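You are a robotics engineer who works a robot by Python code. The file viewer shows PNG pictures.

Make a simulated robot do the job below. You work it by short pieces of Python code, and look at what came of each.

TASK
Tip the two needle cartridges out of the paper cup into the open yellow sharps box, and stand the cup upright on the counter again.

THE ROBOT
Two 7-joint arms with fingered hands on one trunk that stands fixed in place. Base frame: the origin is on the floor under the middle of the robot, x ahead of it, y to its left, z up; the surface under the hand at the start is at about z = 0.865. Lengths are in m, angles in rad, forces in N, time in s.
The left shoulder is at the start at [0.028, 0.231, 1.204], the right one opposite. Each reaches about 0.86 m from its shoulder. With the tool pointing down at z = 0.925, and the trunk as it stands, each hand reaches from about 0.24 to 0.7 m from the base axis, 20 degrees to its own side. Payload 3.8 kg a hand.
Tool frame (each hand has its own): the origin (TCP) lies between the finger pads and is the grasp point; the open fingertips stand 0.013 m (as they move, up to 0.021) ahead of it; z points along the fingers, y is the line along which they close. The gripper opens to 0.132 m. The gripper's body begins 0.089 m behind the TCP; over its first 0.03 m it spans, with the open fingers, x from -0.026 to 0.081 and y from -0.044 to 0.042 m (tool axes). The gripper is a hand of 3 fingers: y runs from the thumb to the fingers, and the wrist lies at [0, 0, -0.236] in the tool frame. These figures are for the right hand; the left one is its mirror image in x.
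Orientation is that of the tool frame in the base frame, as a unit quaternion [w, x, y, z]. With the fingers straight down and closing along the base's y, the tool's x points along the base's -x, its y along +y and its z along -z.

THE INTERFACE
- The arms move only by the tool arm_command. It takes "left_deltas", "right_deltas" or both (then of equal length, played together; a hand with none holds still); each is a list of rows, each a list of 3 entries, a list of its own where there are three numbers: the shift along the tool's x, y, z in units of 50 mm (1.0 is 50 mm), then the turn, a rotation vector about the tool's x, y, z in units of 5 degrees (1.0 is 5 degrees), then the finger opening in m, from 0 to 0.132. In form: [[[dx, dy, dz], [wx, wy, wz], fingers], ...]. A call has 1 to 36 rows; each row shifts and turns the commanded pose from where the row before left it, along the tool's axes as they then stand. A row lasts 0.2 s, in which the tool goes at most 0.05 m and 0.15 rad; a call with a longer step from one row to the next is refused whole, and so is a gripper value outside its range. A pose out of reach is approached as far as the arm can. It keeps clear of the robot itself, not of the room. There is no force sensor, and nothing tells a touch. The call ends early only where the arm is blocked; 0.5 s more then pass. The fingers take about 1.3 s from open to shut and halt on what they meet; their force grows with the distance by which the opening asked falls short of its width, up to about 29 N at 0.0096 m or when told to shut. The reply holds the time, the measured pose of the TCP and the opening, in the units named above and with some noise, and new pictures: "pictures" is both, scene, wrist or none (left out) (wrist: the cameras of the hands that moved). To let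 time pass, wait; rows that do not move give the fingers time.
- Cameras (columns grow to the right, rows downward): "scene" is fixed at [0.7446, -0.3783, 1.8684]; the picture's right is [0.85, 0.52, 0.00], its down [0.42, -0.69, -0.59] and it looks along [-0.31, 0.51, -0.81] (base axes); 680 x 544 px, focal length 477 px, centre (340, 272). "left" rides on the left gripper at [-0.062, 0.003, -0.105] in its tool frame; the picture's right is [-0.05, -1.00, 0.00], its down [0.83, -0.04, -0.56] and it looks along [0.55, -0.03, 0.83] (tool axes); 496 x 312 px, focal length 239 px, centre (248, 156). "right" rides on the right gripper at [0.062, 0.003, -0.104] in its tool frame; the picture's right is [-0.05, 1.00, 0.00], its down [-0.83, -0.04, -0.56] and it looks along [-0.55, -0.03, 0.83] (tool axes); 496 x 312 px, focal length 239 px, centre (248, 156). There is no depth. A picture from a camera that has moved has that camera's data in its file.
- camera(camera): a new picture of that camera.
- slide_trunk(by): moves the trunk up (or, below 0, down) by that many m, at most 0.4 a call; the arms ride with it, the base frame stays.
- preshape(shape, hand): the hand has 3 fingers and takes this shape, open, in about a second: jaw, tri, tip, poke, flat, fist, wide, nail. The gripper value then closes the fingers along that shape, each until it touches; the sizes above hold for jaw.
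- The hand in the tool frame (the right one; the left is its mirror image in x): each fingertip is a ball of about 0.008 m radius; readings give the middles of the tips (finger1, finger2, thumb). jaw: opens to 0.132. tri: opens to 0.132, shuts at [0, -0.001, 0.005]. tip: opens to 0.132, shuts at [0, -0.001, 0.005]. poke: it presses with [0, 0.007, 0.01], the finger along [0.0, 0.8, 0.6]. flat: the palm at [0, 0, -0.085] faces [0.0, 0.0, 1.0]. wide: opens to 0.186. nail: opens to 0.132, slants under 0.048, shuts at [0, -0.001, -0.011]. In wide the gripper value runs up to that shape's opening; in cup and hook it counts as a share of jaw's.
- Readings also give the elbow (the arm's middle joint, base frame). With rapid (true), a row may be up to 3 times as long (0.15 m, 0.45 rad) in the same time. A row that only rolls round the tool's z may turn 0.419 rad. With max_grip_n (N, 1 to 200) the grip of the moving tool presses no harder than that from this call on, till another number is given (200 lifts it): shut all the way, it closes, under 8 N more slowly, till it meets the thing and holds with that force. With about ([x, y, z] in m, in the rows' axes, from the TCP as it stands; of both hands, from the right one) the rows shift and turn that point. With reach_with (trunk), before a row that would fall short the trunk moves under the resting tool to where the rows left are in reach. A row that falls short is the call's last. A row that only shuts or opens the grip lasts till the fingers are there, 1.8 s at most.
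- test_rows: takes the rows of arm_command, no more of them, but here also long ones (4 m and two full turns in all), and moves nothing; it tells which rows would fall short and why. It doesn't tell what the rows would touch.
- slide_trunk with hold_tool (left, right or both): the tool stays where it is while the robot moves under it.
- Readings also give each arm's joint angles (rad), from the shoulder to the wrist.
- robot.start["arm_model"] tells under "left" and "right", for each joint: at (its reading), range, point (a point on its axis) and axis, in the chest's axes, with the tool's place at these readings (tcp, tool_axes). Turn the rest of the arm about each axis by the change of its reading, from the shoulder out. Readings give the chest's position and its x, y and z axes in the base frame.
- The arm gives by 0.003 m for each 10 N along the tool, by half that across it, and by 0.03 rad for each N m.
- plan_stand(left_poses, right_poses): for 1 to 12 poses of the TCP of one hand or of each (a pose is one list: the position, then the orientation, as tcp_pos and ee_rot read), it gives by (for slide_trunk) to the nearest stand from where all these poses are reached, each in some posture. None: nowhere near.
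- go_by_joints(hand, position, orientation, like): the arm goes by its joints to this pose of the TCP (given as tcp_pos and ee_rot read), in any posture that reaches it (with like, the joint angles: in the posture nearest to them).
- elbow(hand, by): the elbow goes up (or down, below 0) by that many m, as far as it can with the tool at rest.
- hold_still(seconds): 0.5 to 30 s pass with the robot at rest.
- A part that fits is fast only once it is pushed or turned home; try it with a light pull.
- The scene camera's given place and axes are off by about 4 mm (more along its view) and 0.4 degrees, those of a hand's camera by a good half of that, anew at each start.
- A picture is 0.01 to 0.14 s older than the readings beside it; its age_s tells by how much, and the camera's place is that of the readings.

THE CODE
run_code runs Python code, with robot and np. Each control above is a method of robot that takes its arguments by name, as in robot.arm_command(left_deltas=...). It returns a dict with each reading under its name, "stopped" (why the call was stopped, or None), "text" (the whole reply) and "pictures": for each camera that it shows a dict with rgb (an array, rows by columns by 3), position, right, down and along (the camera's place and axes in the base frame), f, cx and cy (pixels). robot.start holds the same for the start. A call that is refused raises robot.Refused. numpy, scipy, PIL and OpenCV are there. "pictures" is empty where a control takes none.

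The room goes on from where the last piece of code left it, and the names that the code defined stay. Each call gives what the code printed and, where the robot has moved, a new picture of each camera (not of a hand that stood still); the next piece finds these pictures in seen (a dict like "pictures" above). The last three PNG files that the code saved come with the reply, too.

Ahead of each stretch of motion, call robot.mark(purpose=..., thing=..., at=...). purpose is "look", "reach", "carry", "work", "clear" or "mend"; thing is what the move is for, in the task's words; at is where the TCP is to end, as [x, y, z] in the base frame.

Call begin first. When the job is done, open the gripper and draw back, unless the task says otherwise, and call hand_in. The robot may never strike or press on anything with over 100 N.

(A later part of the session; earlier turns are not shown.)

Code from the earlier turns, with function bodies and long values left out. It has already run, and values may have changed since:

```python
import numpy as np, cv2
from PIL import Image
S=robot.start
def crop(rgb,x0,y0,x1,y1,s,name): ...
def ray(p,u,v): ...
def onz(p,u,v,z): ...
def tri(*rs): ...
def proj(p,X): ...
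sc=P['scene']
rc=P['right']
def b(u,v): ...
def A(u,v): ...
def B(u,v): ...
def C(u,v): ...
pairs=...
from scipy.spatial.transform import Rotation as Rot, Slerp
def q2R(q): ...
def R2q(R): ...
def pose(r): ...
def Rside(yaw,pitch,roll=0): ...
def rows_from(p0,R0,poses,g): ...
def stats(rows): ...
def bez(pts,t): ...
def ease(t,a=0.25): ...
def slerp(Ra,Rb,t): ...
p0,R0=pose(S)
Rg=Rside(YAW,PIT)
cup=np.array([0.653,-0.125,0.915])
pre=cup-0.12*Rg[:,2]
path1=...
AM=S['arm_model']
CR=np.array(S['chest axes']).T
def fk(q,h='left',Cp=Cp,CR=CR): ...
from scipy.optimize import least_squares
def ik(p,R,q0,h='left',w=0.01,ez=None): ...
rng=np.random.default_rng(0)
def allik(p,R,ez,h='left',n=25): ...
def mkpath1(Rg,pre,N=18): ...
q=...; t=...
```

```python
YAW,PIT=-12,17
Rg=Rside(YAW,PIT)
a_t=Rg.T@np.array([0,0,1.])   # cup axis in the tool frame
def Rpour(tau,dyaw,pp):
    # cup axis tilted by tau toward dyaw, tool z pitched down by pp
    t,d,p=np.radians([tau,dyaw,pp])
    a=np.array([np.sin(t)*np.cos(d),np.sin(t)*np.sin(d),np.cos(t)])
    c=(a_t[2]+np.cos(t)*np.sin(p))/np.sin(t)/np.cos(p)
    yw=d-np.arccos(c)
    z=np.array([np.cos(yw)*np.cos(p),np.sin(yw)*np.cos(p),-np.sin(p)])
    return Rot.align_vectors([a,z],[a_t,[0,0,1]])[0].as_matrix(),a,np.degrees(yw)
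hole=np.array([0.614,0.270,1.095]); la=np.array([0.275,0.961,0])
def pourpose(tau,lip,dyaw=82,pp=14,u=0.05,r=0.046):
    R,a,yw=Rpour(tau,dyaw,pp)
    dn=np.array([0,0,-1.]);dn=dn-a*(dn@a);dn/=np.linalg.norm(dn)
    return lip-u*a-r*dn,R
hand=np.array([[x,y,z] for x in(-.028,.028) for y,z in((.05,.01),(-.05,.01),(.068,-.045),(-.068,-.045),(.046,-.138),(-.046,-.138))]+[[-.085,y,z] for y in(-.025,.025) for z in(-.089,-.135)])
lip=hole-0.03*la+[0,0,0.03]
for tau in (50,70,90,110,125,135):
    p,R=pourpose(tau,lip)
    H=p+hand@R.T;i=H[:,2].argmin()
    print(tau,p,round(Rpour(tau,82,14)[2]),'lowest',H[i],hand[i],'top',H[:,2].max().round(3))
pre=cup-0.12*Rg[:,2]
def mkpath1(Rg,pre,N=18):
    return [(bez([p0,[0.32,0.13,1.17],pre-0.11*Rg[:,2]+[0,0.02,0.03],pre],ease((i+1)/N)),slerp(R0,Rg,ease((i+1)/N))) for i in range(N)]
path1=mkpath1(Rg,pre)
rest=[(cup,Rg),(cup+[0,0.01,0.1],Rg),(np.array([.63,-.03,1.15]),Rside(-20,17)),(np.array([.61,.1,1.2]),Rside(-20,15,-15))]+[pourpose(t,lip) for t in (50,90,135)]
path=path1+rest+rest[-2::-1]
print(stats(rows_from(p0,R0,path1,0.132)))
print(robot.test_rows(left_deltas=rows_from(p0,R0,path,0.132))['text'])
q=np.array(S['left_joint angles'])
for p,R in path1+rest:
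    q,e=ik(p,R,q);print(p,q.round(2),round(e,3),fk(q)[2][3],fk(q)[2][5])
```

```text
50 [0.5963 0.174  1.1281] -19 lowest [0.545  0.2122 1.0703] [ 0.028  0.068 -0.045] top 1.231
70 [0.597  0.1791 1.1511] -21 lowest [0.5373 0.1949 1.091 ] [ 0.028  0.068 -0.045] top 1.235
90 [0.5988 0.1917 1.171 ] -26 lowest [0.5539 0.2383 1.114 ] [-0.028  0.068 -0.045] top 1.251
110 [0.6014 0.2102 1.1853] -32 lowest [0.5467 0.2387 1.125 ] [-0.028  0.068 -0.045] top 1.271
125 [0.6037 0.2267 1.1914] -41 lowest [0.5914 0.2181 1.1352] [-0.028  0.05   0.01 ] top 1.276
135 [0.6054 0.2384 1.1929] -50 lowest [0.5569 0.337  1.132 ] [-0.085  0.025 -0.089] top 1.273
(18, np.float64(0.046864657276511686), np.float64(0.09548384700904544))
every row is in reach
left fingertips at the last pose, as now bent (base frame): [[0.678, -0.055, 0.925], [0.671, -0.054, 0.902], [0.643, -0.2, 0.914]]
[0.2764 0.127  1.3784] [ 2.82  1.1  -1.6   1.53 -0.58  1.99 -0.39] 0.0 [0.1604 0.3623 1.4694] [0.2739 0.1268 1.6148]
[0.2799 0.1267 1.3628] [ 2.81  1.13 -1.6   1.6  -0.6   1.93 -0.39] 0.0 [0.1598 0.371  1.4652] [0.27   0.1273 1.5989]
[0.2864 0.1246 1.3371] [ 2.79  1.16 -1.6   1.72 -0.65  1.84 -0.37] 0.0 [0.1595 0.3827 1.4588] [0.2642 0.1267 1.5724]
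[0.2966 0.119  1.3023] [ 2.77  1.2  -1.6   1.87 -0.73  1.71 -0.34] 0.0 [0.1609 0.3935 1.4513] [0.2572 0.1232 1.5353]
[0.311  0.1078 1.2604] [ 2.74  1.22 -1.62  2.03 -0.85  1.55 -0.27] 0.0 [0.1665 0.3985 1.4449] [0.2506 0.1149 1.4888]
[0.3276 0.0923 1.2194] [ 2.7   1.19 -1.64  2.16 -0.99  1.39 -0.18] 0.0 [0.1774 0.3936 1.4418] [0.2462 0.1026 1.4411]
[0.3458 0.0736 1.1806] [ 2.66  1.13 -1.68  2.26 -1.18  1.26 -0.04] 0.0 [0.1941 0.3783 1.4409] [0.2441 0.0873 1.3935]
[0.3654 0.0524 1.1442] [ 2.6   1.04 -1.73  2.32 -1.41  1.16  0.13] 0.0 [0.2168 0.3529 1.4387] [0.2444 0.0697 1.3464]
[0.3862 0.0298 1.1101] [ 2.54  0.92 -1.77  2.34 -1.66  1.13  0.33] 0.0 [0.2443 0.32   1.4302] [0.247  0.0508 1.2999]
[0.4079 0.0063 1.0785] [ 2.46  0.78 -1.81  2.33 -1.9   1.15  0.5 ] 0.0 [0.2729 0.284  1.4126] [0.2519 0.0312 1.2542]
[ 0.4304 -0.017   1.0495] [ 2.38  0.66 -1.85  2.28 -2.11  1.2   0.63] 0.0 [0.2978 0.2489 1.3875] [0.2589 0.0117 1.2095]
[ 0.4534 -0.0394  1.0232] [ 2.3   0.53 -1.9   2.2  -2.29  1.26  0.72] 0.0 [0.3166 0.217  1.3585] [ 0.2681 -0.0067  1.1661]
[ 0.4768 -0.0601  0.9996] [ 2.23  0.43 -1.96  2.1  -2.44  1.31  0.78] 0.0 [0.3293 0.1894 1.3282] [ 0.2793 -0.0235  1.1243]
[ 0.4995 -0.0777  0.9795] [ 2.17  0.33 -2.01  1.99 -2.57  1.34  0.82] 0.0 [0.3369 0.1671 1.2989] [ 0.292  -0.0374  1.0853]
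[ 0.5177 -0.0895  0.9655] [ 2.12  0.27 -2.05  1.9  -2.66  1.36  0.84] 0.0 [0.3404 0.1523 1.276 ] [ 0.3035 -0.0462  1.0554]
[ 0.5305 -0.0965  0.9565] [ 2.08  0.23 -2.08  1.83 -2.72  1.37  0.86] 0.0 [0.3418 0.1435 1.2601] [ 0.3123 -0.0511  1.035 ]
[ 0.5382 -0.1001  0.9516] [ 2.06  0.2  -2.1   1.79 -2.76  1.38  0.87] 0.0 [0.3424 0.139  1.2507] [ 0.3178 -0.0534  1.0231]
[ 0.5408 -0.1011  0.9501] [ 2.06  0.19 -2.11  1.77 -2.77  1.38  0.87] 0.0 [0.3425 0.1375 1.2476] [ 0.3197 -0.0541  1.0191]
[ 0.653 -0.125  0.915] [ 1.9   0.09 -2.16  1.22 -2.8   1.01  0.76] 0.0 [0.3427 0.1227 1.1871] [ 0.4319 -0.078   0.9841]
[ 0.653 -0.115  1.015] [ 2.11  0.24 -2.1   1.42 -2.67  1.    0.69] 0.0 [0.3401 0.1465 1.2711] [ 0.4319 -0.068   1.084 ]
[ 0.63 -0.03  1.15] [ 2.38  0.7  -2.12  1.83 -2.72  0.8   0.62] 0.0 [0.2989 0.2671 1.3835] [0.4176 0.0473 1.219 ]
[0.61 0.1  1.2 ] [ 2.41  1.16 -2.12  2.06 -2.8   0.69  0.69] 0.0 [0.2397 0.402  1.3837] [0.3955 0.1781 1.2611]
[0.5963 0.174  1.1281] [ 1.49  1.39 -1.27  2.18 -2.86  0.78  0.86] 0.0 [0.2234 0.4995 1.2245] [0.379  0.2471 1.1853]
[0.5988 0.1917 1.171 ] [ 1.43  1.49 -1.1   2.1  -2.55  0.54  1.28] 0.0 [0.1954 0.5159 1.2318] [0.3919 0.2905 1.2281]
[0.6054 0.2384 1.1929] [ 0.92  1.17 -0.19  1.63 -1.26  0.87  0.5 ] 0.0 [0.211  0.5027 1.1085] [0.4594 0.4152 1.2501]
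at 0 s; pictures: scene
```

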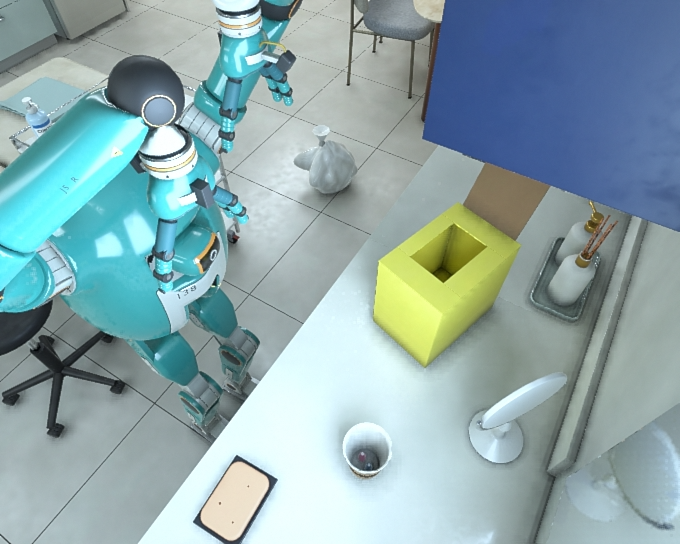

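```python
robot.mark(purpose="reach",thing="paper cup",at=cup.tolist())
r=robot.arm_command(left_deltas=rows_from(p0,R0,path1,0.132),pictures="both")
print(r['text'])
cmd=path1[-1]
L1=r['pictures']['left']; SC1=r['pictures']['scene']
print({a:b_ for a,b_ in L1.items() if a!='rgb'})
crop(L1['rgb'],0,0,496,312,2,'a.png')
```

```text
time_s: 4.0
left_tcp_pos: [0.5418, -0.1018, 0.9501]
left_ee_rot: [0.592, 0.083, 0.799, -0.063]
left_finger_gap: 0.132
left_shape: jaw
left_fingertips: [[-0.0121, 0.0744, 0.0051], [0.0119, 0.074, 0.0049], [-0.0003, -0.0754, 0.0043]]
left_joint angles: [2.042, 0.201, -2.096, 1.763, -2.782, 1.386, 0.857]
left_elbow: [0.3449, 0.1376, 1.2437]
right_tcp_pos: [0.3558, -0.108, 1.3484]
right_ee_rot: [0.001, 0.001, 1.0, 0.001]
right_finger_gap: 0.1319
right_shape: jaw
right_fingertips: [[0.012, 0.0746, 0.0048], [-0.0117, 0.0737, 0.0045], [-0.0004, -0.0751, 0.0036]]
right_joint angles: [2.56, 0.976, -1.419, 1.379, 2.356, -2.012, -0.435]
right_elbow: [0.2281, -0.3372, 1.4396]
left joints allow a turn about the tool's z of: [4.363, -2.269]
trunk travel left (down, up): [-0.467, 0.014]
chest position: [-0.004, -0.0003, 1.1718]
chest axes: [[0.9813, 0.0, -0.1924], [0.0, 1.0, 0.0], [0.1924, 0.0, 0.9813]]
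{'position': array([ 0.4621, -0.0817,  1.0385]), 'right': array([-0.1901, -0.9803,  0.0538]), 'down': array([-0.7652,  0.1135, -0.6337]), 'along': array([ 0.6151, -0.1616, -0.7716]), 'f': 239.3, 'cx': 248.0, 'cy': 156.0, 'age_s': 0.033}
at 4 s; pictures: scene, left, a.png
```

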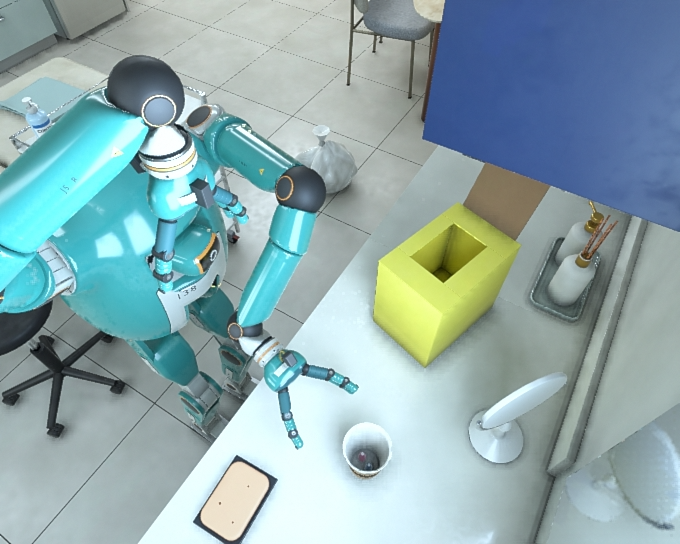

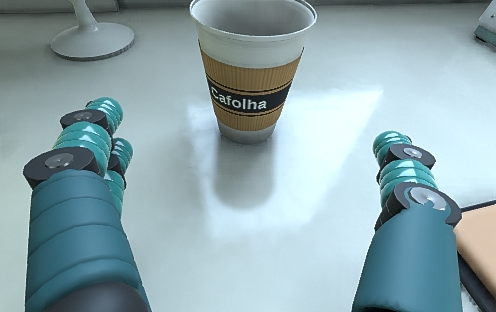

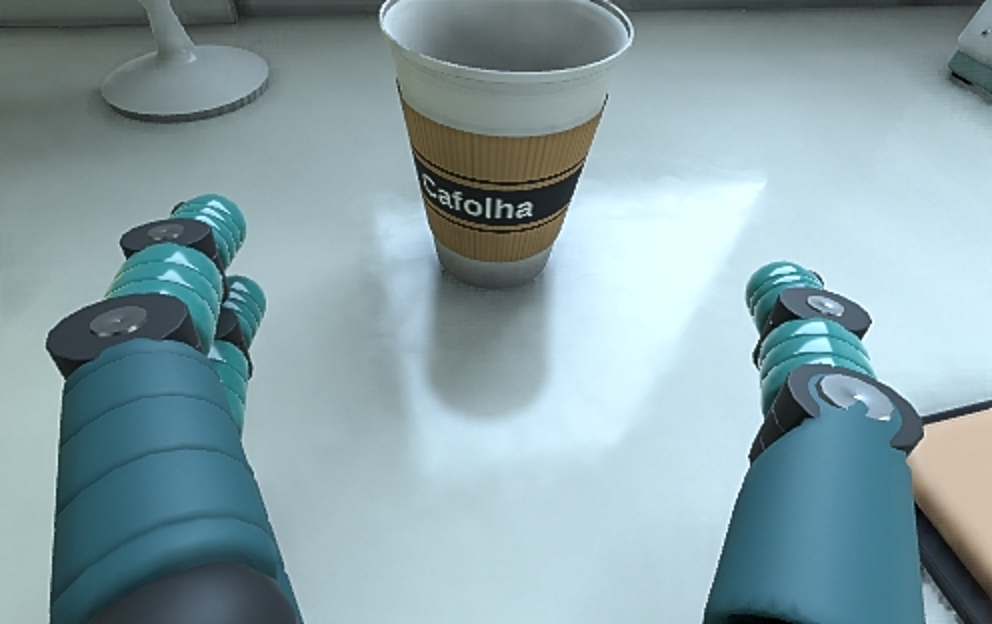

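```python
def circ(c,rad,n=360):
    t=np.linspace(0,2*np.pi,n);return np.c_[c[0]+rad*np.cos(t),c[1]+rad*np.sin(t),np.full(n,c[2])]
def projs(p,X):
    q=X-p['position'];z=q@p['along']
    return np.c_[p['cx']+p['f']*(q@p['right'])/z,p['cy']+p['f']*(q@p['down'])/z]
def dist(p,X,uv):
    U=projs(p,X);A_=U[:-1];B_=U[1:];out=[]
    for w in uv:
        t=np.clip(((w-A_)*(B_-A_)).sum(1)/((B_-A_)**2).sum(1),0,1)
        out.append(np.linalg.norm(A_+t[:,None]*(B_-A_)-w,axis=1).min())
    return np.array(out)
rimL=np.array([(379,15),(634,33),(510,79),(430,62),(590,68),(615,3)])/2
baseL=np.array([(493,288),(443,268),(547,270),(465,283),(525,283)])/2
rimR=np.array([(248,461),(537,461),(392,345),(392,577)])/8+[200,110]
baseR=np.array([(392,213),(335,232),(455,232)])/8+[200,110]
rimS=np.array([(182,380),(578,390),(378,177),(380,588)])/8+[320,400]
def res(x,ws):
    cx,cy,zt,zb,rt,rb=x
    T=circ((cx,cy,zt),rt);Bt=circ((cx,cy,zb),rb)
    return np.r_[dist(L1,T,rimL),dist(L1,Bt,baseL),ws[0]*dist(rc,T,rimR),ws[0]*dist(rc,Bt,baseR),ws[1]*dist(sc,T,rimS)]
for ws in ((1,0),(1,.3),(1,1)):
    s=least_squares(res,[.653,-.125,.964,.852,.046,.03],args=(ws,),x_scale=.01);print(ws,s.x,np.abs(s.fun).max())
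print('mirror base',tri(ray(L1,185/2,84/2),ray(rc,309,195)))
# scene-camera check on known fingertips
p,R=pose(r)
for tp in r['left_fingertips']: print(proj(SC1,p+R@tp),proj(L1,p+R@tp))
im=cv2.resize(SC1['rgb'][330:480,240:400],None,fx=6,fy=6,interpolation=cv2.INTER_CUBIC)
for tp in r['left_fingertips']:
    u=(proj(SC1,p+R@tp)-[240,330])*6;cv2.circle(im,tuple(u.astype(int)),24,(255,0,0),1)
Image.fromarray(im).save('a.png')
im=cv2.resize(L1['rgb'],None,fx=2,fy=2,interpolation=cv2.INTER_CUBIC)
for tp in r['left_fingertips']:
    u=proj(L1,p+R@tp)*2;cv2.circle(im,tuple(u.astype(int)),30,(255,0,0),1)
Image.fromarray(im).save('b.png')
```

```text
(1, 0) [ 0.6495 -0.1258  0.9725  0.8632  0.046   0.0328] 2.3414557889193177
(1, 0.3) [ 0.6508 -0.1261  0.972   0.8622  0.0463  0.0332] 2.4117749467637006
(1, 1) [ 0.6524 -0.1268  0.9713  0.8606  0.0466  0.0335] 2.7007979823998554
mirror base (array([0.8606, 0.0708, 0.8561]), [np.float64(0.0003), np.float64(0.0003)])
[353.9031 382.8002] [ 95.5486 107.3562]
[350.924  385.1961] [109.3894 149.5385]
[299.1457 437.5984] [390.5807 143.834 ]
at 4 s; pictures: a.png, b.png
```

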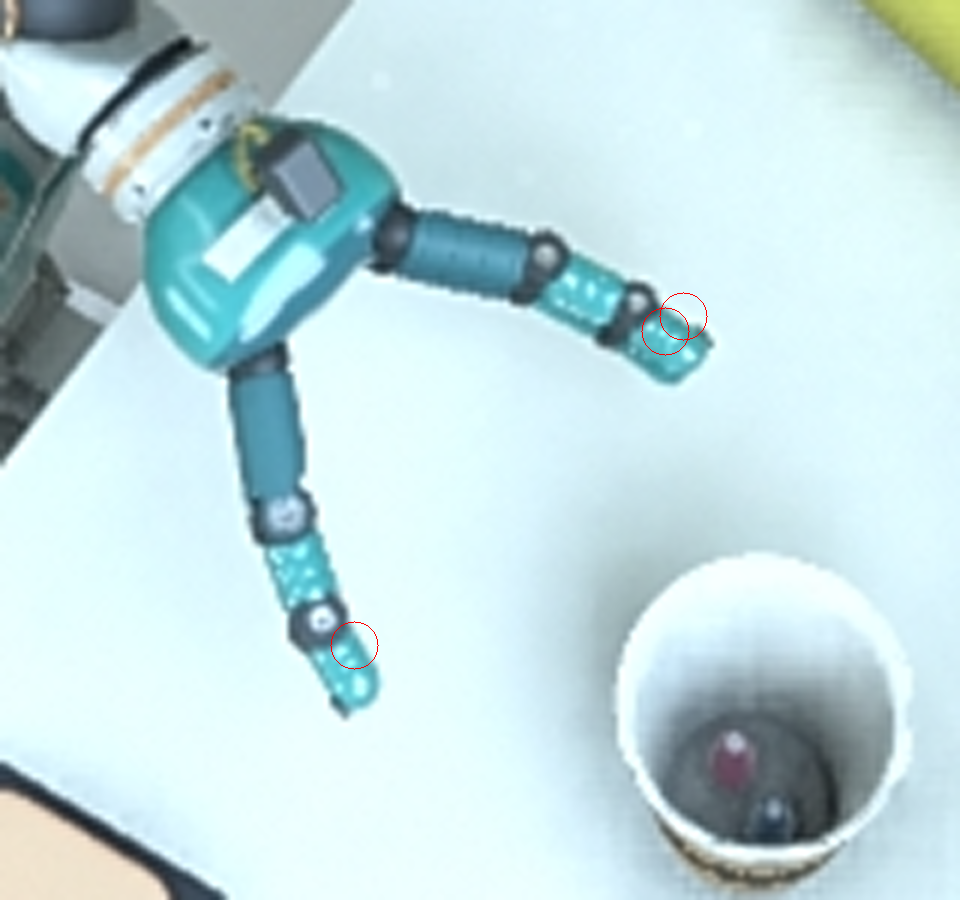

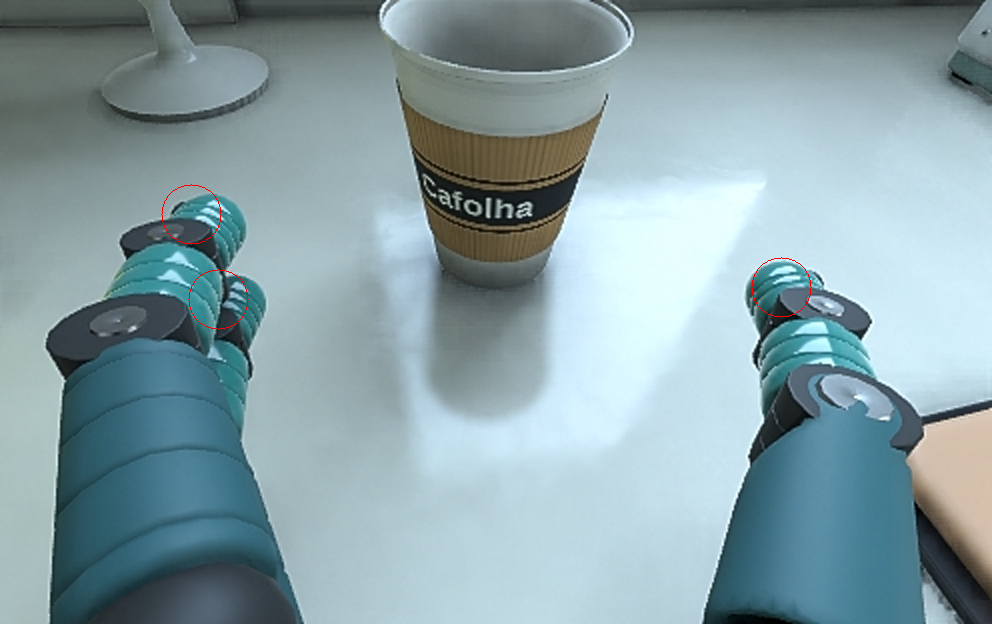

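```python
cupxy=np.array([0.651,-0.126]); G=np.array([*cupxy,0.922])+0.002*Rg[:,2]
p,R=pose(r)
N=6
path2=[(p+(G-p)*ease((i+1)/N,0.35),slerp(R,Rg,(i+1)/N)) for i in range(N)]
rows=rows_from(p,R,path2,[0.132,0.128,0.122,0.116,0.11,0.104])+[[[0,0,0],[0,0,0],0.0]]
print(stats(rows),robot.test_rows(left_deltas=rows)['text'])
r=robot.arm_command(left_deltas=rows,max_grip_n=6,pictures="both")
print(r['text'])
L2=r['pictures']['left']; SC2=r['pictures']['scene']
crop(SC2['rgb'],290,380,420,500,7,'a.png')
rr=robot.camera(camera='right'); RC2=rr['pictures']['right']
crop(RC2['rgb'],200,90,310,200,8,'b.png')
```

```text
(7, np.float64(0.030011084169273446), np.float64(0.0004839682071116939)) every row is in reach
left fingertips at the last pose, as now bent (base frame): [[0.677, -0.056, 0.931], [0.67, -0.055, 0.908], [0.642, -0.201, 0.92]]
time_s: 8.0
left_tcp_pos: [0.6527, -0.1274, 0.9215]
left_ee_rot: [0.592, 0.083, 0.799, -0.063]
left_finger_gap: 0.0644
left_shape: jaw
left_fingertips: [[-0.0116, 0.0378, 0.0048], [0.0125, 0.0366, 0.0051], [0.0008, -0.0434, 0.0041]]
left_joint angles: [1.904, 0.103, -2.135, 1.225, -2.803, 1.016, 0.74]
left_elbow: [0.3435, 0.1221, 1.1913]
right_tcp_pos: [0.3557, -0.1079, 1.3484]
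right_ee_rot: [0.001, 0.001, 1.0, 0.001]
right_finger_gap: 0.1319
right_shape: jaw
right_fingertips: [[0.012, 0.0746, 0.0048], [-0.0117, 0.0737, 0.0045], [-0.0004, -0.0751, 0.0036]]
right_joint angles: [2.557, 0.976, -1.421, 1.379, 2.356, -2.011, -0.436]
right_elbow: [0.2247, -0.3343, 1.4387]
left joints allow a turn about the tool's z of: [4.014, -2.269]
trunk travel left (down, up): [-0.467, 0.014]
chest position: [-0.0045, -0.0002, 1.1722]
chest axes: [[0.9817, 0.0, -0.1902], [0.0, 1.0, 0.0], [0.1902, 0.0, 0.9817]]
at 8 s; pictures: scene, left, a.png, b.png
```

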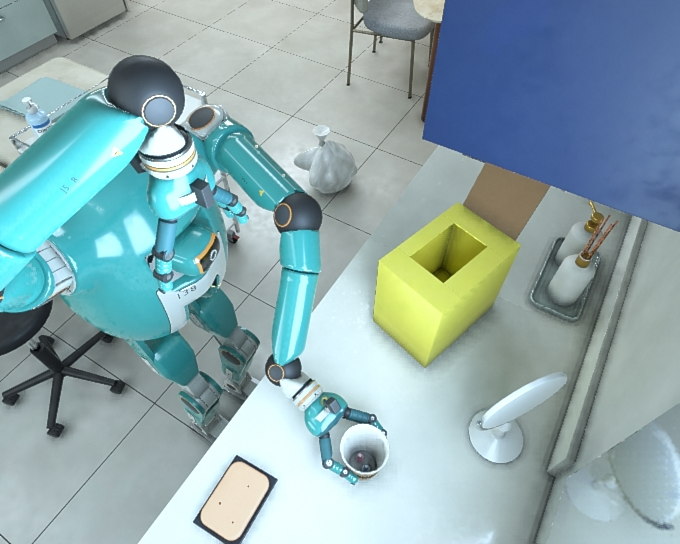

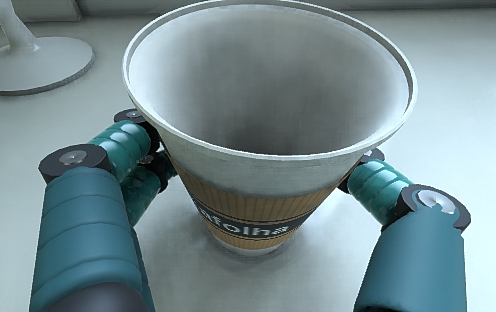

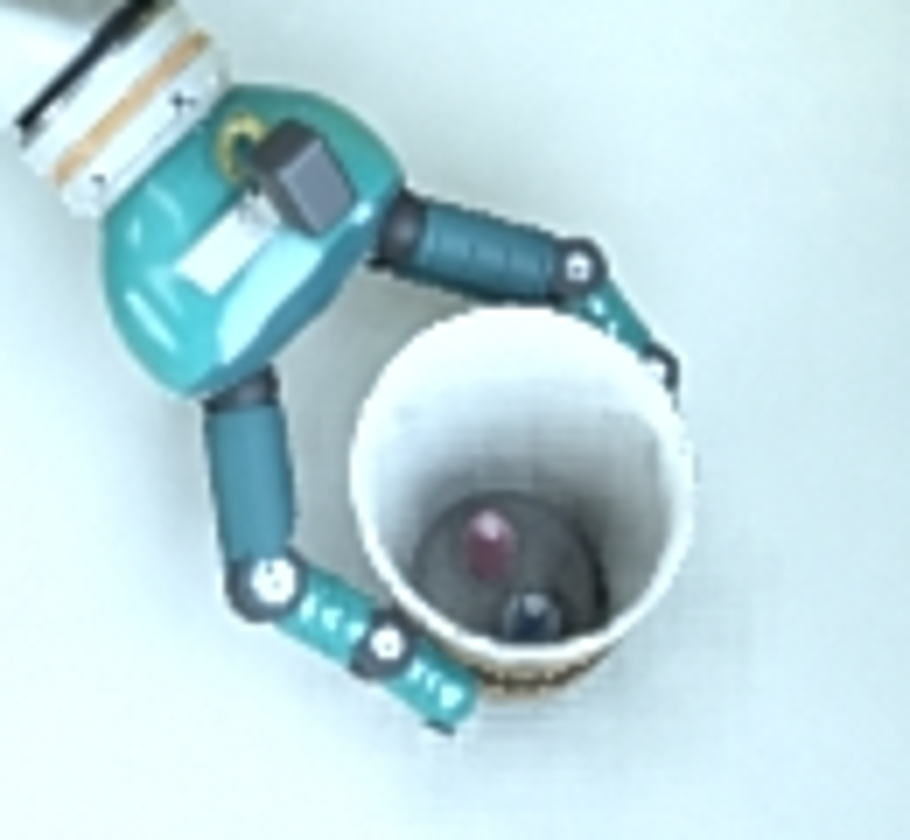

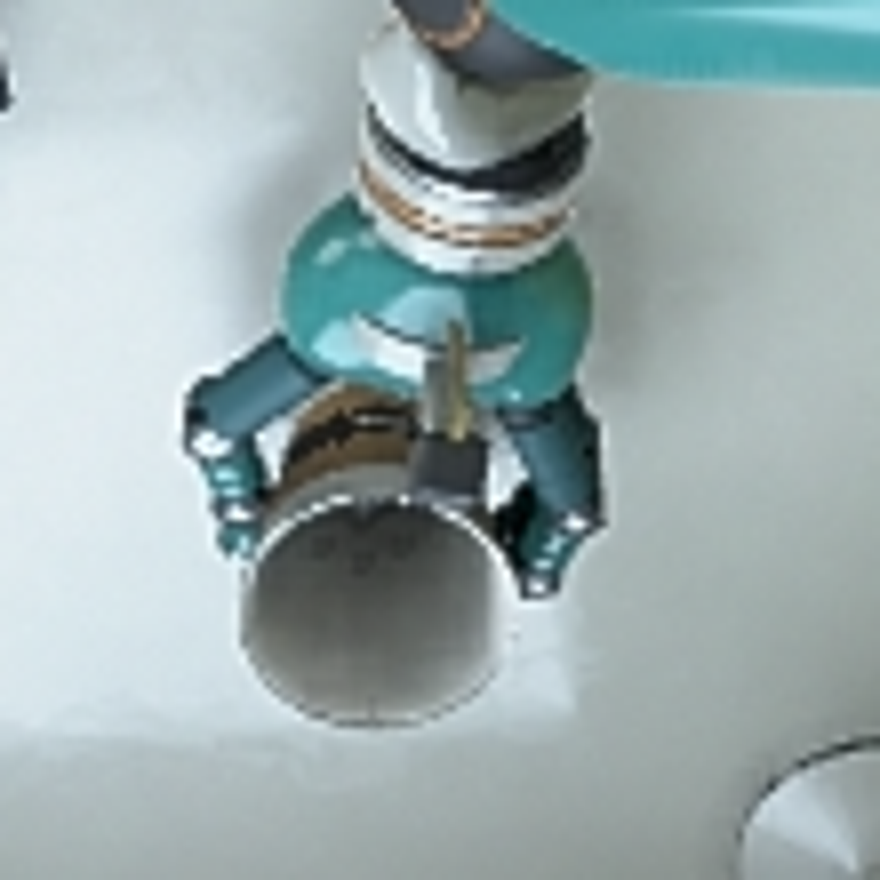

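```python
crop(L2['rgb'],100,0,430,270,3,'a.png')
crop(RC2['rgb'],320,70,496,230,5,'b.png')
for k in ('left_tcp_pos',): print(r[k])
print({a:b_ for a,b_ in RC2.items() if a!='rgb'})
```

```text
[0.6527, -0.1274, 0.9215]
{'position': array([ 0.2925, -0.1051,  1.4524]), 'right': array([0.0524, 0.9986, 0.0001]), 'down': array([ 0.8294, -0.0435,  0.5569]), 'along': array([ 0.5562, -0.0291, -0.8305]), 'f': 239.3, 'cx': 248.0, 'cy': 156.0, 'age_s': 0.045}
at 8 s; pictures: a.png, b.png
```

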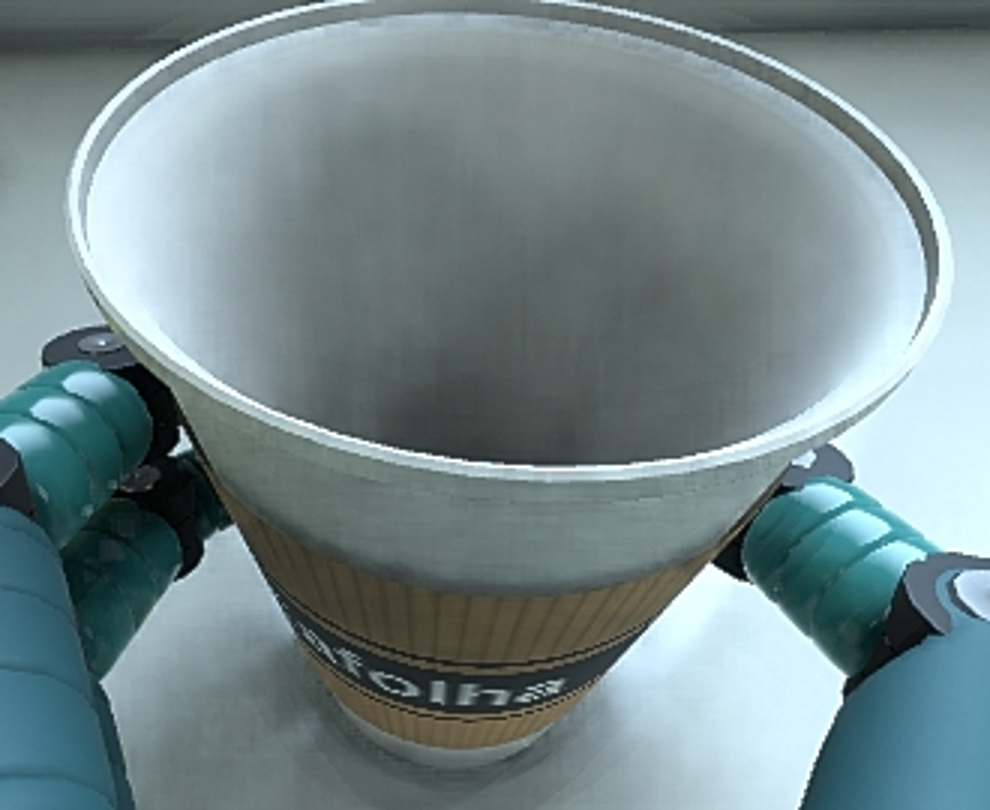

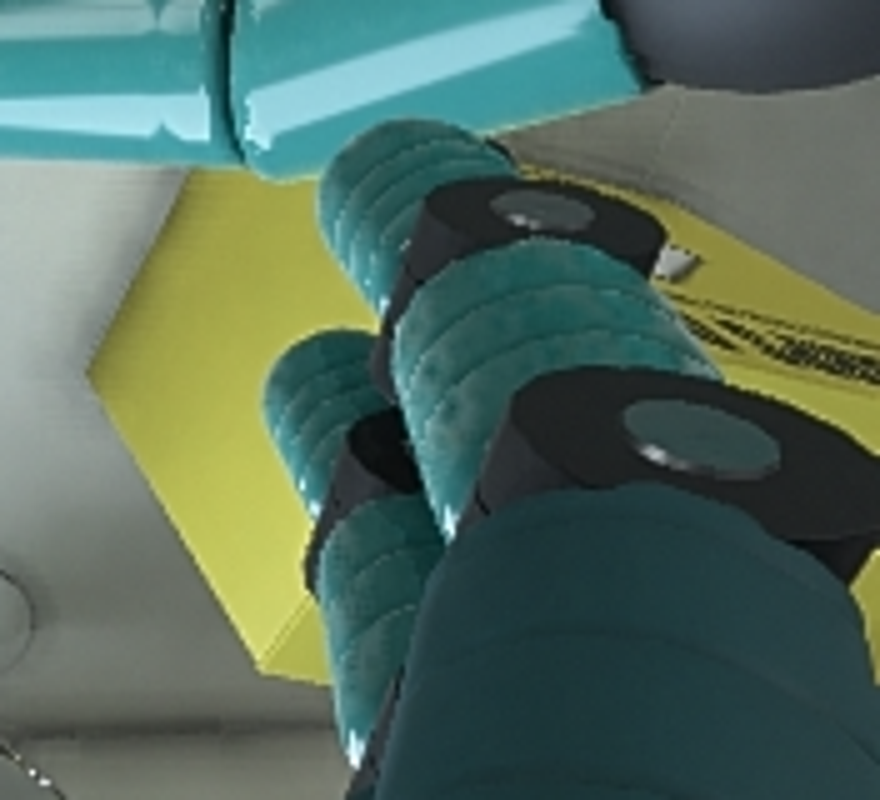

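```python
def adj(p,dx,dw):
    Rr=Rot.from_rotvec(dw).as_matrix()
    return dict(p,position=p['position']+dx,right=Rr@p['right'],down=Rr@p['down'],along=Rr@p['along'])
pG,RG=pose(r); p1_,R1_=np.array([0.5418,-0.1018,0.9501]),q2R([0.592,0.083,0.799,-0.063])
rimL2=np.array([(66,200),(953,265),(560,478),(290,428),(800,440),(160,58),(800,72),(110,325),(910,365)])/3+[100,0]
baseL2=np.array([(450,767),(400,758),(510,755)])/3+[100,0]
rimS2=np.array([(350,475),(695,490),(522,305),(525,660)])/7+[290,380]
rimR2=np.array([(240,615),(515,615),(377,497),(377,728)])/8+[200,90]
known=[(p1_+R1_@[0,-0.074,0.004],(240+355/6,330+685/6)),(p1_+R1_@[-0.012,0.073,0.005],(240+684/6,330+345/6)),
       (pG+RG@[0.0008,-0.0434,0.004],(290+450/7,380+700/7))]
names=['pad1','pad2','pad3','dot1','dot2','dot3','box bl','box bf','box top f']
X0=np.array([tri(ray(sc,*pairs[k][0]),ray(rc,*pairs[k][1]))[0] for k in names])
def unpack(x):
    s_=adj(sc,x[0:3],x[3:6]);r_=adj(rc,x[6:9],x[9:12]);l1=adj(L1,x[12:15],x[15:18]);l2=adj(L2,x[12:15],x[15:18])
    return s_,r_,l1,l2
def res(x):
    s_,r_,l1,l2=unpack(x)
    cx,cy,zt,zb,rt,rb,cx2,cy2,bx2,by2=x[18:28];X=x[28:].reshape(-1,3)
    T=circ((cx,cy,zt),rt,90);Bt=circ((cx,cy,zb),rb,90);T2=circ((cx2,cy2,zt),rt,90);B2=circ((bx2,by2,zb),rb,90)
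    o=[x[0:3]/.004,x[3:6]/.005,x[6:9]/.0025,x[9:12]/.003,x[12:15]/.0025,x[15:18]/.003,
       dist(l1,T,rimL),dist(l1,Bt,baseL)/2,dist(r_,T,rimR),dist(r_,Bt,baseR)/2,dist(s_,T,rimS),
       dist(l2,T2,rimL2),dist(l2,B2,baseL2)/2,dist(s_,T2,rimS2),dist(r_,T2,rimR2),[(bx2-cx2)/.003,(by2-cy2)/.003]]
    for k,Xi in zip(names,X): o+=[(proj(s_,Xi)-pairs[k][0])/.8,(proj(r_,Xi)-pairs[k][1])/.8]
    o.append([(X[6,2]-zb)/.002,(X[7,2]-zb)/.002,(X[8,0]-X[7,0])/.002,(X[8,1]-X[7,1])/.002])
    for Xi,uv in known: o.append((proj(s_,Xi)-uv)/1.2)
    return np.concatenate(o)
x0=np.r_[np.zeros(18),.651,-.126,.972,.862,.046,.03,.646,-.129,.646,-.129,X0.ravel()]
s=least_squares(res,x0,x_scale=.003)
print(s.cost,np.abs(s.fun).max());print(s.x[:18].reshape(-1,3));print(s.x[18:28]);print(s.x[28:].reshape(-1,3))
sA,rA,l1A,l2A=unpack(s.x); ztop=s.x[-1]
HC=np.array([onz(sA,*b(*uv),ztop) for uv in [(300,382),(468,516),(686,331),(521,217)]])
BC=np.array([onz(sA,*b(*uv),ztop) for uv in [(143,405),(462,668),(855,325),(543,112)]])
print(HC,HC.mean(0),BC,BC.mean(0))
rim_t=RG.T@(np.array([s.x[24],s.x[25],s.x[20]])-pG); base_t=RG.T@(np.array([s.x[26],s.x[27],s.x[21]])-pG)
print(rim_t,base_t)
```

```text
21.32402284389138 2.4214080346340108
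[[-0.002   0.004  -0.0017]
 [ 0.0051  0.0045 -0.0006]
 [-0.0018 -0.0005  0.0005]
 [-0.0007  0.0009 -0.0006]
 [-0.001   0.0027  0.0011]
 [ 0.004   0.002   0.0004]]
[ 0.6457 -0.1223  0.9742  0.8635  0.0452  0.0309  0.6451 -0.127   0.6448
 -0.1267]
[[ 0.4152 -0.2433  0.8636]
 [ 0.5143 -0.2386  0.8652]
 [ 0.4218 -0.3823  0.8649]
 [ 0.4492 -0.332   0.8804]
 [ 0.4765 -0.2801  0.8806]
 [ 0.4903 -0.3449  0.8807]
 [ 0.4977  0.1815  0.8633]
 [ 0.6604  0.1315  0.8634]
 [ 0.6602  0.1307  1.0983]]
[[0.5462 0.2235 1.0983]
 [0.6329 0.1971 1.0983]
 [0.672  0.3319 1.0983]
 [0.5874 0.3558 1.0983]] [0.6096 0.2771 1.0983] [[0.4967 0.1793 1.0983]
 [0.6598 0.1312 1.0983]
 [0.7314 0.3718 1.0983]
 [0.5705 0.4203 1.0983]] [0.6146 0.2756 1.0983]
[-0.0482 -0.0014 -0.0225] [ 0.0577 -0.0008  0.0093]
at 8 s; pictures: none, as the robot has not moved
```

```python
hole=np.array([0.610,0.277,1.098]); DY=79; dvec=np.array([np.cos(np.radians(DY)),np.sin(np.radians(DY)),0])
a_t=(rim_t-base_t)/np.linalg.norm(rim_t-base_t)
def liph(tau): return np.interp(tau,[55,70,90,105,135],[0.078,0.062,0.040,0.028,0.026])
def pourpose(tau,back=0.028):
    R,a,yw=Rpour(tau,DY,np.interp(tau,[55,100,135],[15,14,11]))
    dn=np.array([0,0,-1.]);dn=dn-a*(dn@a);dn/=np.linalg.norm(dn)
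    lip=hole-back*dvec+[0,0,liph(tau)]
    return lip-0.0455*dn-R@rim_t,R
e1=np.array([0,1.,0]);e2=np.cross(a_t,e1)
ang=np.linspace(0,2*np.pi,24,endpoint=False)
cuppts=np.r_[[rim_t+0.046*(np.cos(t)*e1+np.sin(t)*e2) for t in ang],[base_t+0.032*(np.cos(t)*e1+np.sin(t)*e2) for t in ang]]
wristpts=np.array([[0.045*np.cos(t),0.045*np.sin(t),z] for t in ang for z in (-.16,-.2,-.236)])
body=np.r_[hand,cuppts,wristpts]
bc=np.array([0.614,0.276]);bl=np.array([0.285,0.958]);bw=np.array([0.958,-0.285])
def boxdist(X):
    d=np.c_[np.abs((X[:,:2]-bc)@bl)-0.127,np.abs((X[:,:2]-bc)@bw)-0.087,X[:,2]-1.098]
    return np.linalg.norm(np.maximum(d,0),axis=1)+np.minimum(d.max(1),0)
def report(path,q0):
    q=np.array(q0)
    for p,R in path:
        X=p+body@R.T;q,e=ik(p,R,q)
        print(p,'tilt %3.0f'%np.degrees(np.arccos(np.clip((R@a_t)[2],-1,1))),'clr %.3f top %.3f'%(boxdist(X).min(),X[:,2].max()),q.round(2),round(e,3))
def arcbez(pts,s):
    ts=np.linspace(0,1,200);Pn=np.array([bez(pts,t) for t in ts]);L=np.r_[0,np.cumsum(np.linalg.norm(np.diff(Pn,axis=0),axis=1))]
    return bez(pts,np.interp(s*L[-1],L,ts))
def smooth(x): x=min(1,max(0,x));return x*x*(3-2*x)
pE,RE=pourpose(60)
def carry(s,pA,RA):
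    pts=[pA,pA+[0,0,0.2],np.array([0.625,-0.03,1.245]),pE]
    Rm=slerp(RA,Rside(-17,17),smooth((s-0.1)/0.5))
    return arcbez(pts,s),slerp(Rm,RE,smooth((s-0.48)/0.52)*0.6+0.4*max(0,(s-0.48)/0.52))
N=20
path3=[carry(ease((i+1)/N,0.22),pG,RG) for i in range(N)]
taus=[63,69,76,82,87,92,96,100,104,108,112,116,120,124,128,131,133]
path4=[pourpose(t) for t in taus]
report(path3+path4,r['left_joint angles'])
rows3=rows_from(pG,RG,path3,0.0);print(stats(rows3),stats(rows_from(pE,RE,path4,0.0)))
print(robot.test_rows(left_deltas=rows_from(pG,RG,path3+path4[1:],0.0))['text'])
```

```text
[ 0.6527 -0.1274  0.9251] tilt   0 clr 0.185 top 1.046 [ 1.91  0.11 -2.13  1.23 -2.8   1.01  0.74] 0.0
[ 0.6527 -0.1272  0.936 ] tilt   0 clr 0.185 top 1.057 [ 1.93  0.12 -2.12  1.26 -2.78  1.02  0.73] 0.0
[ 0.6524 -0.1265  0.9542] tilt   0 clr 0.184 top 1.075 [ 1.97  0.15 -2.11  1.3  -2.76  1.02  0.71] 0.0
[ 0.6519 -0.1244  0.9795] tilt   0 clr 0.182 top 1.100 [ 2.03  0.19 -2.09  1.35 -2.73  1.02  0.69] 0.0
[ 0.6507 -0.12    1.0106] tilt   0 clr 0.178 top 1.131 [ 2.09  0.24 -2.08  1.42 -2.69  1.01  0.67] 0.0
[ 0.649  -0.1129  1.0417] tilt   0 clr 0.171 top 1.162 [ 2.15  0.3  -2.06  1.48 -2.66  0.99  0.65] 0.0
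[ 0.6466 -0.103   1.072 ] tilt   0 clr 0.161 top 1.193 [ 2.21  0.37 -2.06  1.55 -2.64  0.97  0.63] 0.0
[ 0.6435 -0.0897  1.1009] tilt   0 clr 0.149 top 1.222 [ 2.27  0.45 -2.05  1.62 -2.63  0.94  0.6 ] 0.0
[ 0.6398 -0.0725  1.1276] tilt   0 clr 0.133 top 1.248 [ 2.32  0.53 -2.06  1.69 -2.62  0.9   0.58] 0.0
[ 0.6354 -0.0513  1.1512] tilt   1 clr 0.119 top 1.272 [ 2.36  0.62 -2.06  1.76 -2.61  0.87  0.57] 0.0
[ 0.6306 -0.0263  1.1704] tilt   6 clr 0.106 top 1.294 [ 2.37  0.73 -2.04  1.82 -2.62  0.84  0.61] 0.0
[0.6255 0.0018 1.1847] tilt  14 clr 0.092 top 1.309 [ 2.36  0.85 -2.01  1.89 -2.62  0.82  0.68] 0.0
[0.6204 0.032  1.1937] tilt  23 clr 0.078 top 1.317 [ 2.33  0.97 -1.97  1.95 -2.64  0.8   0.77] 0.0
[0.6154 0.0633 1.198 ] tilt  32 clr 0.063 top 1.317 [ 2.29  1.09 -1.93  2.01 -2.66  0.76  0.87] 0.0
[0.6107 0.0949 1.198 ] tilt  42 clr 0.050 top 1.311 [ 2.24  1.2  -1.89  2.05 -2.68  0.72  0.97] 0.0
[0.6064 0.1258 1.1947] tilt  50 clr 0.040 top 1.301 [ 2.18  1.31 -1.86  2.09 -2.71  0.67  1.07] 0.0
[0.6031 0.1506 1.1901] tilt  55 clr 0.034 top 1.295 [ 2.13  1.39 -1.84  2.11 -2.74  0.62  1.13] 0.0
[0.6009 0.1681 1.1858] tilt  58 clr 0.029 top 1.290 [ 2.1   1.44 -1.83  2.12 -2.76  0.59  1.17] 0.0
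[0.5996 0.1785 1.1829] tilt  60 clr 0.026 top 1.287 [ 2.08  1.47 -1.83  2.12 -2.78  0.56  1.19] 0.0
[0.5991 0.182  1.1819] tilt  60 clr 0.025 top 1.286 [ 2.08  1.48 -1.82  2.12 -2.78  0.56  1.19] 0.0
[0.5993 0.1827 1.1821] tilt  63 clr 0.025 top 1.286 [ 2.06  1.49 -1.81  2.12 -2.78  0.54  1.23] 0.0
[0.5996 0.1846 1.1824] tilt  69 clr 0.025 top 1.286 [ 2.03  1.5  -1.78  2.11 -2.77  0.51  1.31] 0.0
[0.6001 0.1877 1.1823] tilt  76 clr 0.026 top 1.285 [ 2.    1.52 -1.74  2.1  -2.76  0.46  1.4 ] 0.0
[0.6007 0.1911 1.1818] tilt  82 clr 0.027 top 1.284 [ 1.96  1.53 -1.71  2.08 -2.74  0.42  1.48] 0.0
[0.6013 0.1943 1.1811] tilt  87 clr 0.028 top 1.283 [ 1.93  1.54 -1.69  2.07 -2.73  0.37  1.54] 0.0
[0.6019 0.1979 1.1806] tilt  92 clr 0.025 top 1.282 [ 1.91  1.55 -1.67  2.05 -2.7   0.33  1.59] 0.0
[0.6024 0.2011 1.1807] tilt  96 clr 0.024 top 1.282 [ 1.9   1.56 -1.66  2.04 -2.68  0.28  1.63] 0.0
[0.603  0.2044 1.1806] tilt 100 clr 0.023 top 1.281 [ 1.89  1.57 -1.66  2.02 -2.65  0.24  1.66] 0.0
[0.6036 0.208  1.1802] tilt 104 clr 0.021 top 1.280 [ 1.87  1.58 -1.65  2.   -2.62  0.19  1.69] 0.0
[0.6043 0.2117 1.1818] tilt 108 clr 0.023 top 1.280 [ 1.87  1.59 -1.67  1.98 -2.58  0.14  1.72] 0.0
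[0.6049 0.2156 1.1839] tilt 112 clr 0.025 top 1.281 [ 1.91  1.59 -1.71  1.95 -2.53  0.07  1.74] 0.0
[0.6056 0.2196 1.1856] tilt 116 clr 0.027 top 1.281 [ 1.96  1.59 -1.79  1.92 -2.49  0.    1.77] 0.0
[0.6062 0.2237 1.187 ] tilt 120 clr 0.027 top 1.281 [ 2.03  1.59 -1.89  1.89 -2.48 -0.08  1.84] 0.0
[0.6069 0.2279 1.1882] tilt 124 clr 0.026 top 1.281 [ 2.09  1.58 -1.98  1.84 -2.49 -0.17  1.93] 0.0
[0.6075 0.2322 1.189 ] tilt 128 clr 0.026 top 1.281 [ 2.13  1.57 -2.05  1.8  -2.51 -0.26  2.03] 0.0
[0.6079 0.2354 1.1894] tilt 131 clr 0.026 top 1.280 [ 2.15  1.56 -2.09  1.76 -2.53 -0.34  2.1 ] 0.0
[0.6082 0.2376 1.1896] tilt 133 clr 0.026 top 1.279 [ 2.16  1.55 -2.12  1.72 -2.54 -0.39  2.15] 0.0
(20, np.float64(0.03197276198145558), np.float64(0.17166331102638868)) (17, np.float64(0.004428972927016306), np.float64(0.12519354585358564))
every row is in reach
left fingertips at the last pose, as now bent (base frame): [[0.592, 0.223, 1.157], [0.585, 0.21, 1.176], [0.641, 0.254, 1.216]]
at 8 s; pictures: scene
```

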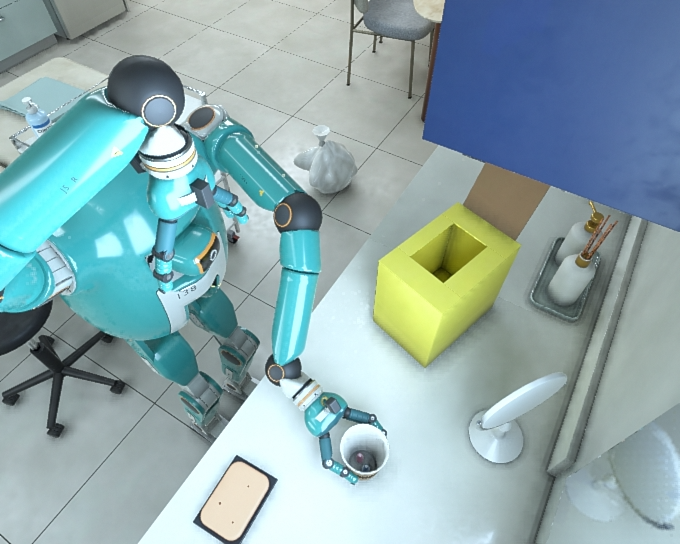

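```python
def liph(tau): return np.interp(tau,[50,55,70,90,105,135],[0.087,0.080,0.063,0.040,0.028,0.026])
pE,RE=pourpose(52)
N=21
path3=[carry(ease((i+1)/N,0.22),pG,RG) for i in range(N)]
rows3=rows_from(pG,RG,path3,0.0);st=stats(rows3);print(st)
clr=min(boxdist(p_+body@R_.T).min() for p_,R_ in path3);print('clear',clr)
t=robot.test_rows(left_deltas=rows3)['text'];print(t)
assert st[2]<0.149 and st[1]<0.05 and clr>0.02 and t.startswith('every')
robot.mark(purpose="carry",thing="paper cup to the sharps box",at=pE.tolist())
r=robot.arm_command(left_deltas=rows3,pictures="both")
print(r['text'])
L3=r['pictures']['left']; SC3=r['pictures']['scene']
crop(L3['rgb'],0,0,496,312,2,'a.png')
crop(SC3['rgb'],340,160,550,370,5,'b.png')
```

```text
(21, np.float64(0.030420086192885182), np.float64(0.14239744524322315))
clear 0.026745487333882156
every row is in reach
left fingertips at the last pose, as now bent (base frame): [[0.61, 0.211, 1.16], [0.6, 0.194, 1.147], [0.603, 0.152, 1.218]]
time_s: 12.7
left_tcp_pos: [0.6006, 0.1814, 1.1854]
left_ee_rot: [0.481, -0.229, 0.761, -0.371]
left_finger_gap: 0.0513
left_shape: jaw
left_fingertips: [[-0.0116, 0.0298, 0.0053], [0.0119, 0.0313, 0.0053], [-0.0008, -0.038, 0.0039]]
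left_joint angles: [2.089, 1.47, -1.813, 2.126, -2.74, 0.59, 1.018]
left_elbow: [0.1992, 0.4848, 1.3135]
right_tcp_pos: [0.3556, -0.108, 1.3485]
right_ee_rot: [0.001, 0.001, 1.0, 0.001]
right_finger_gap: 0.1319
right_shape: jaw
right_fingertips: [[0.012, 0.0746, 0.0048], [-0.0117, 0.0737, 0.0045], [-0.0004, -0.0751, 0.0036]]
right_joint angles: [2.56, 0.977, -1.419, 1.379, 2.356, -2.012, -0.435]
right_elbow: [0.2255, -0.3355, 1.4383]
left joints allow a turn about the tool's z of: [4.189, -3.84]
trunk travel left (down, up): [-0.467, 0.014]
chest position: [-0.004, -0.0003, 1.1717]
chest axes: [[0.9813, 0.0, -0.1927], [0.0, 1.0, 0.0001], [0.1927, -0.0001, 0.9813]]
at 13 s; pictures: scene, left, a.png, b.png
```

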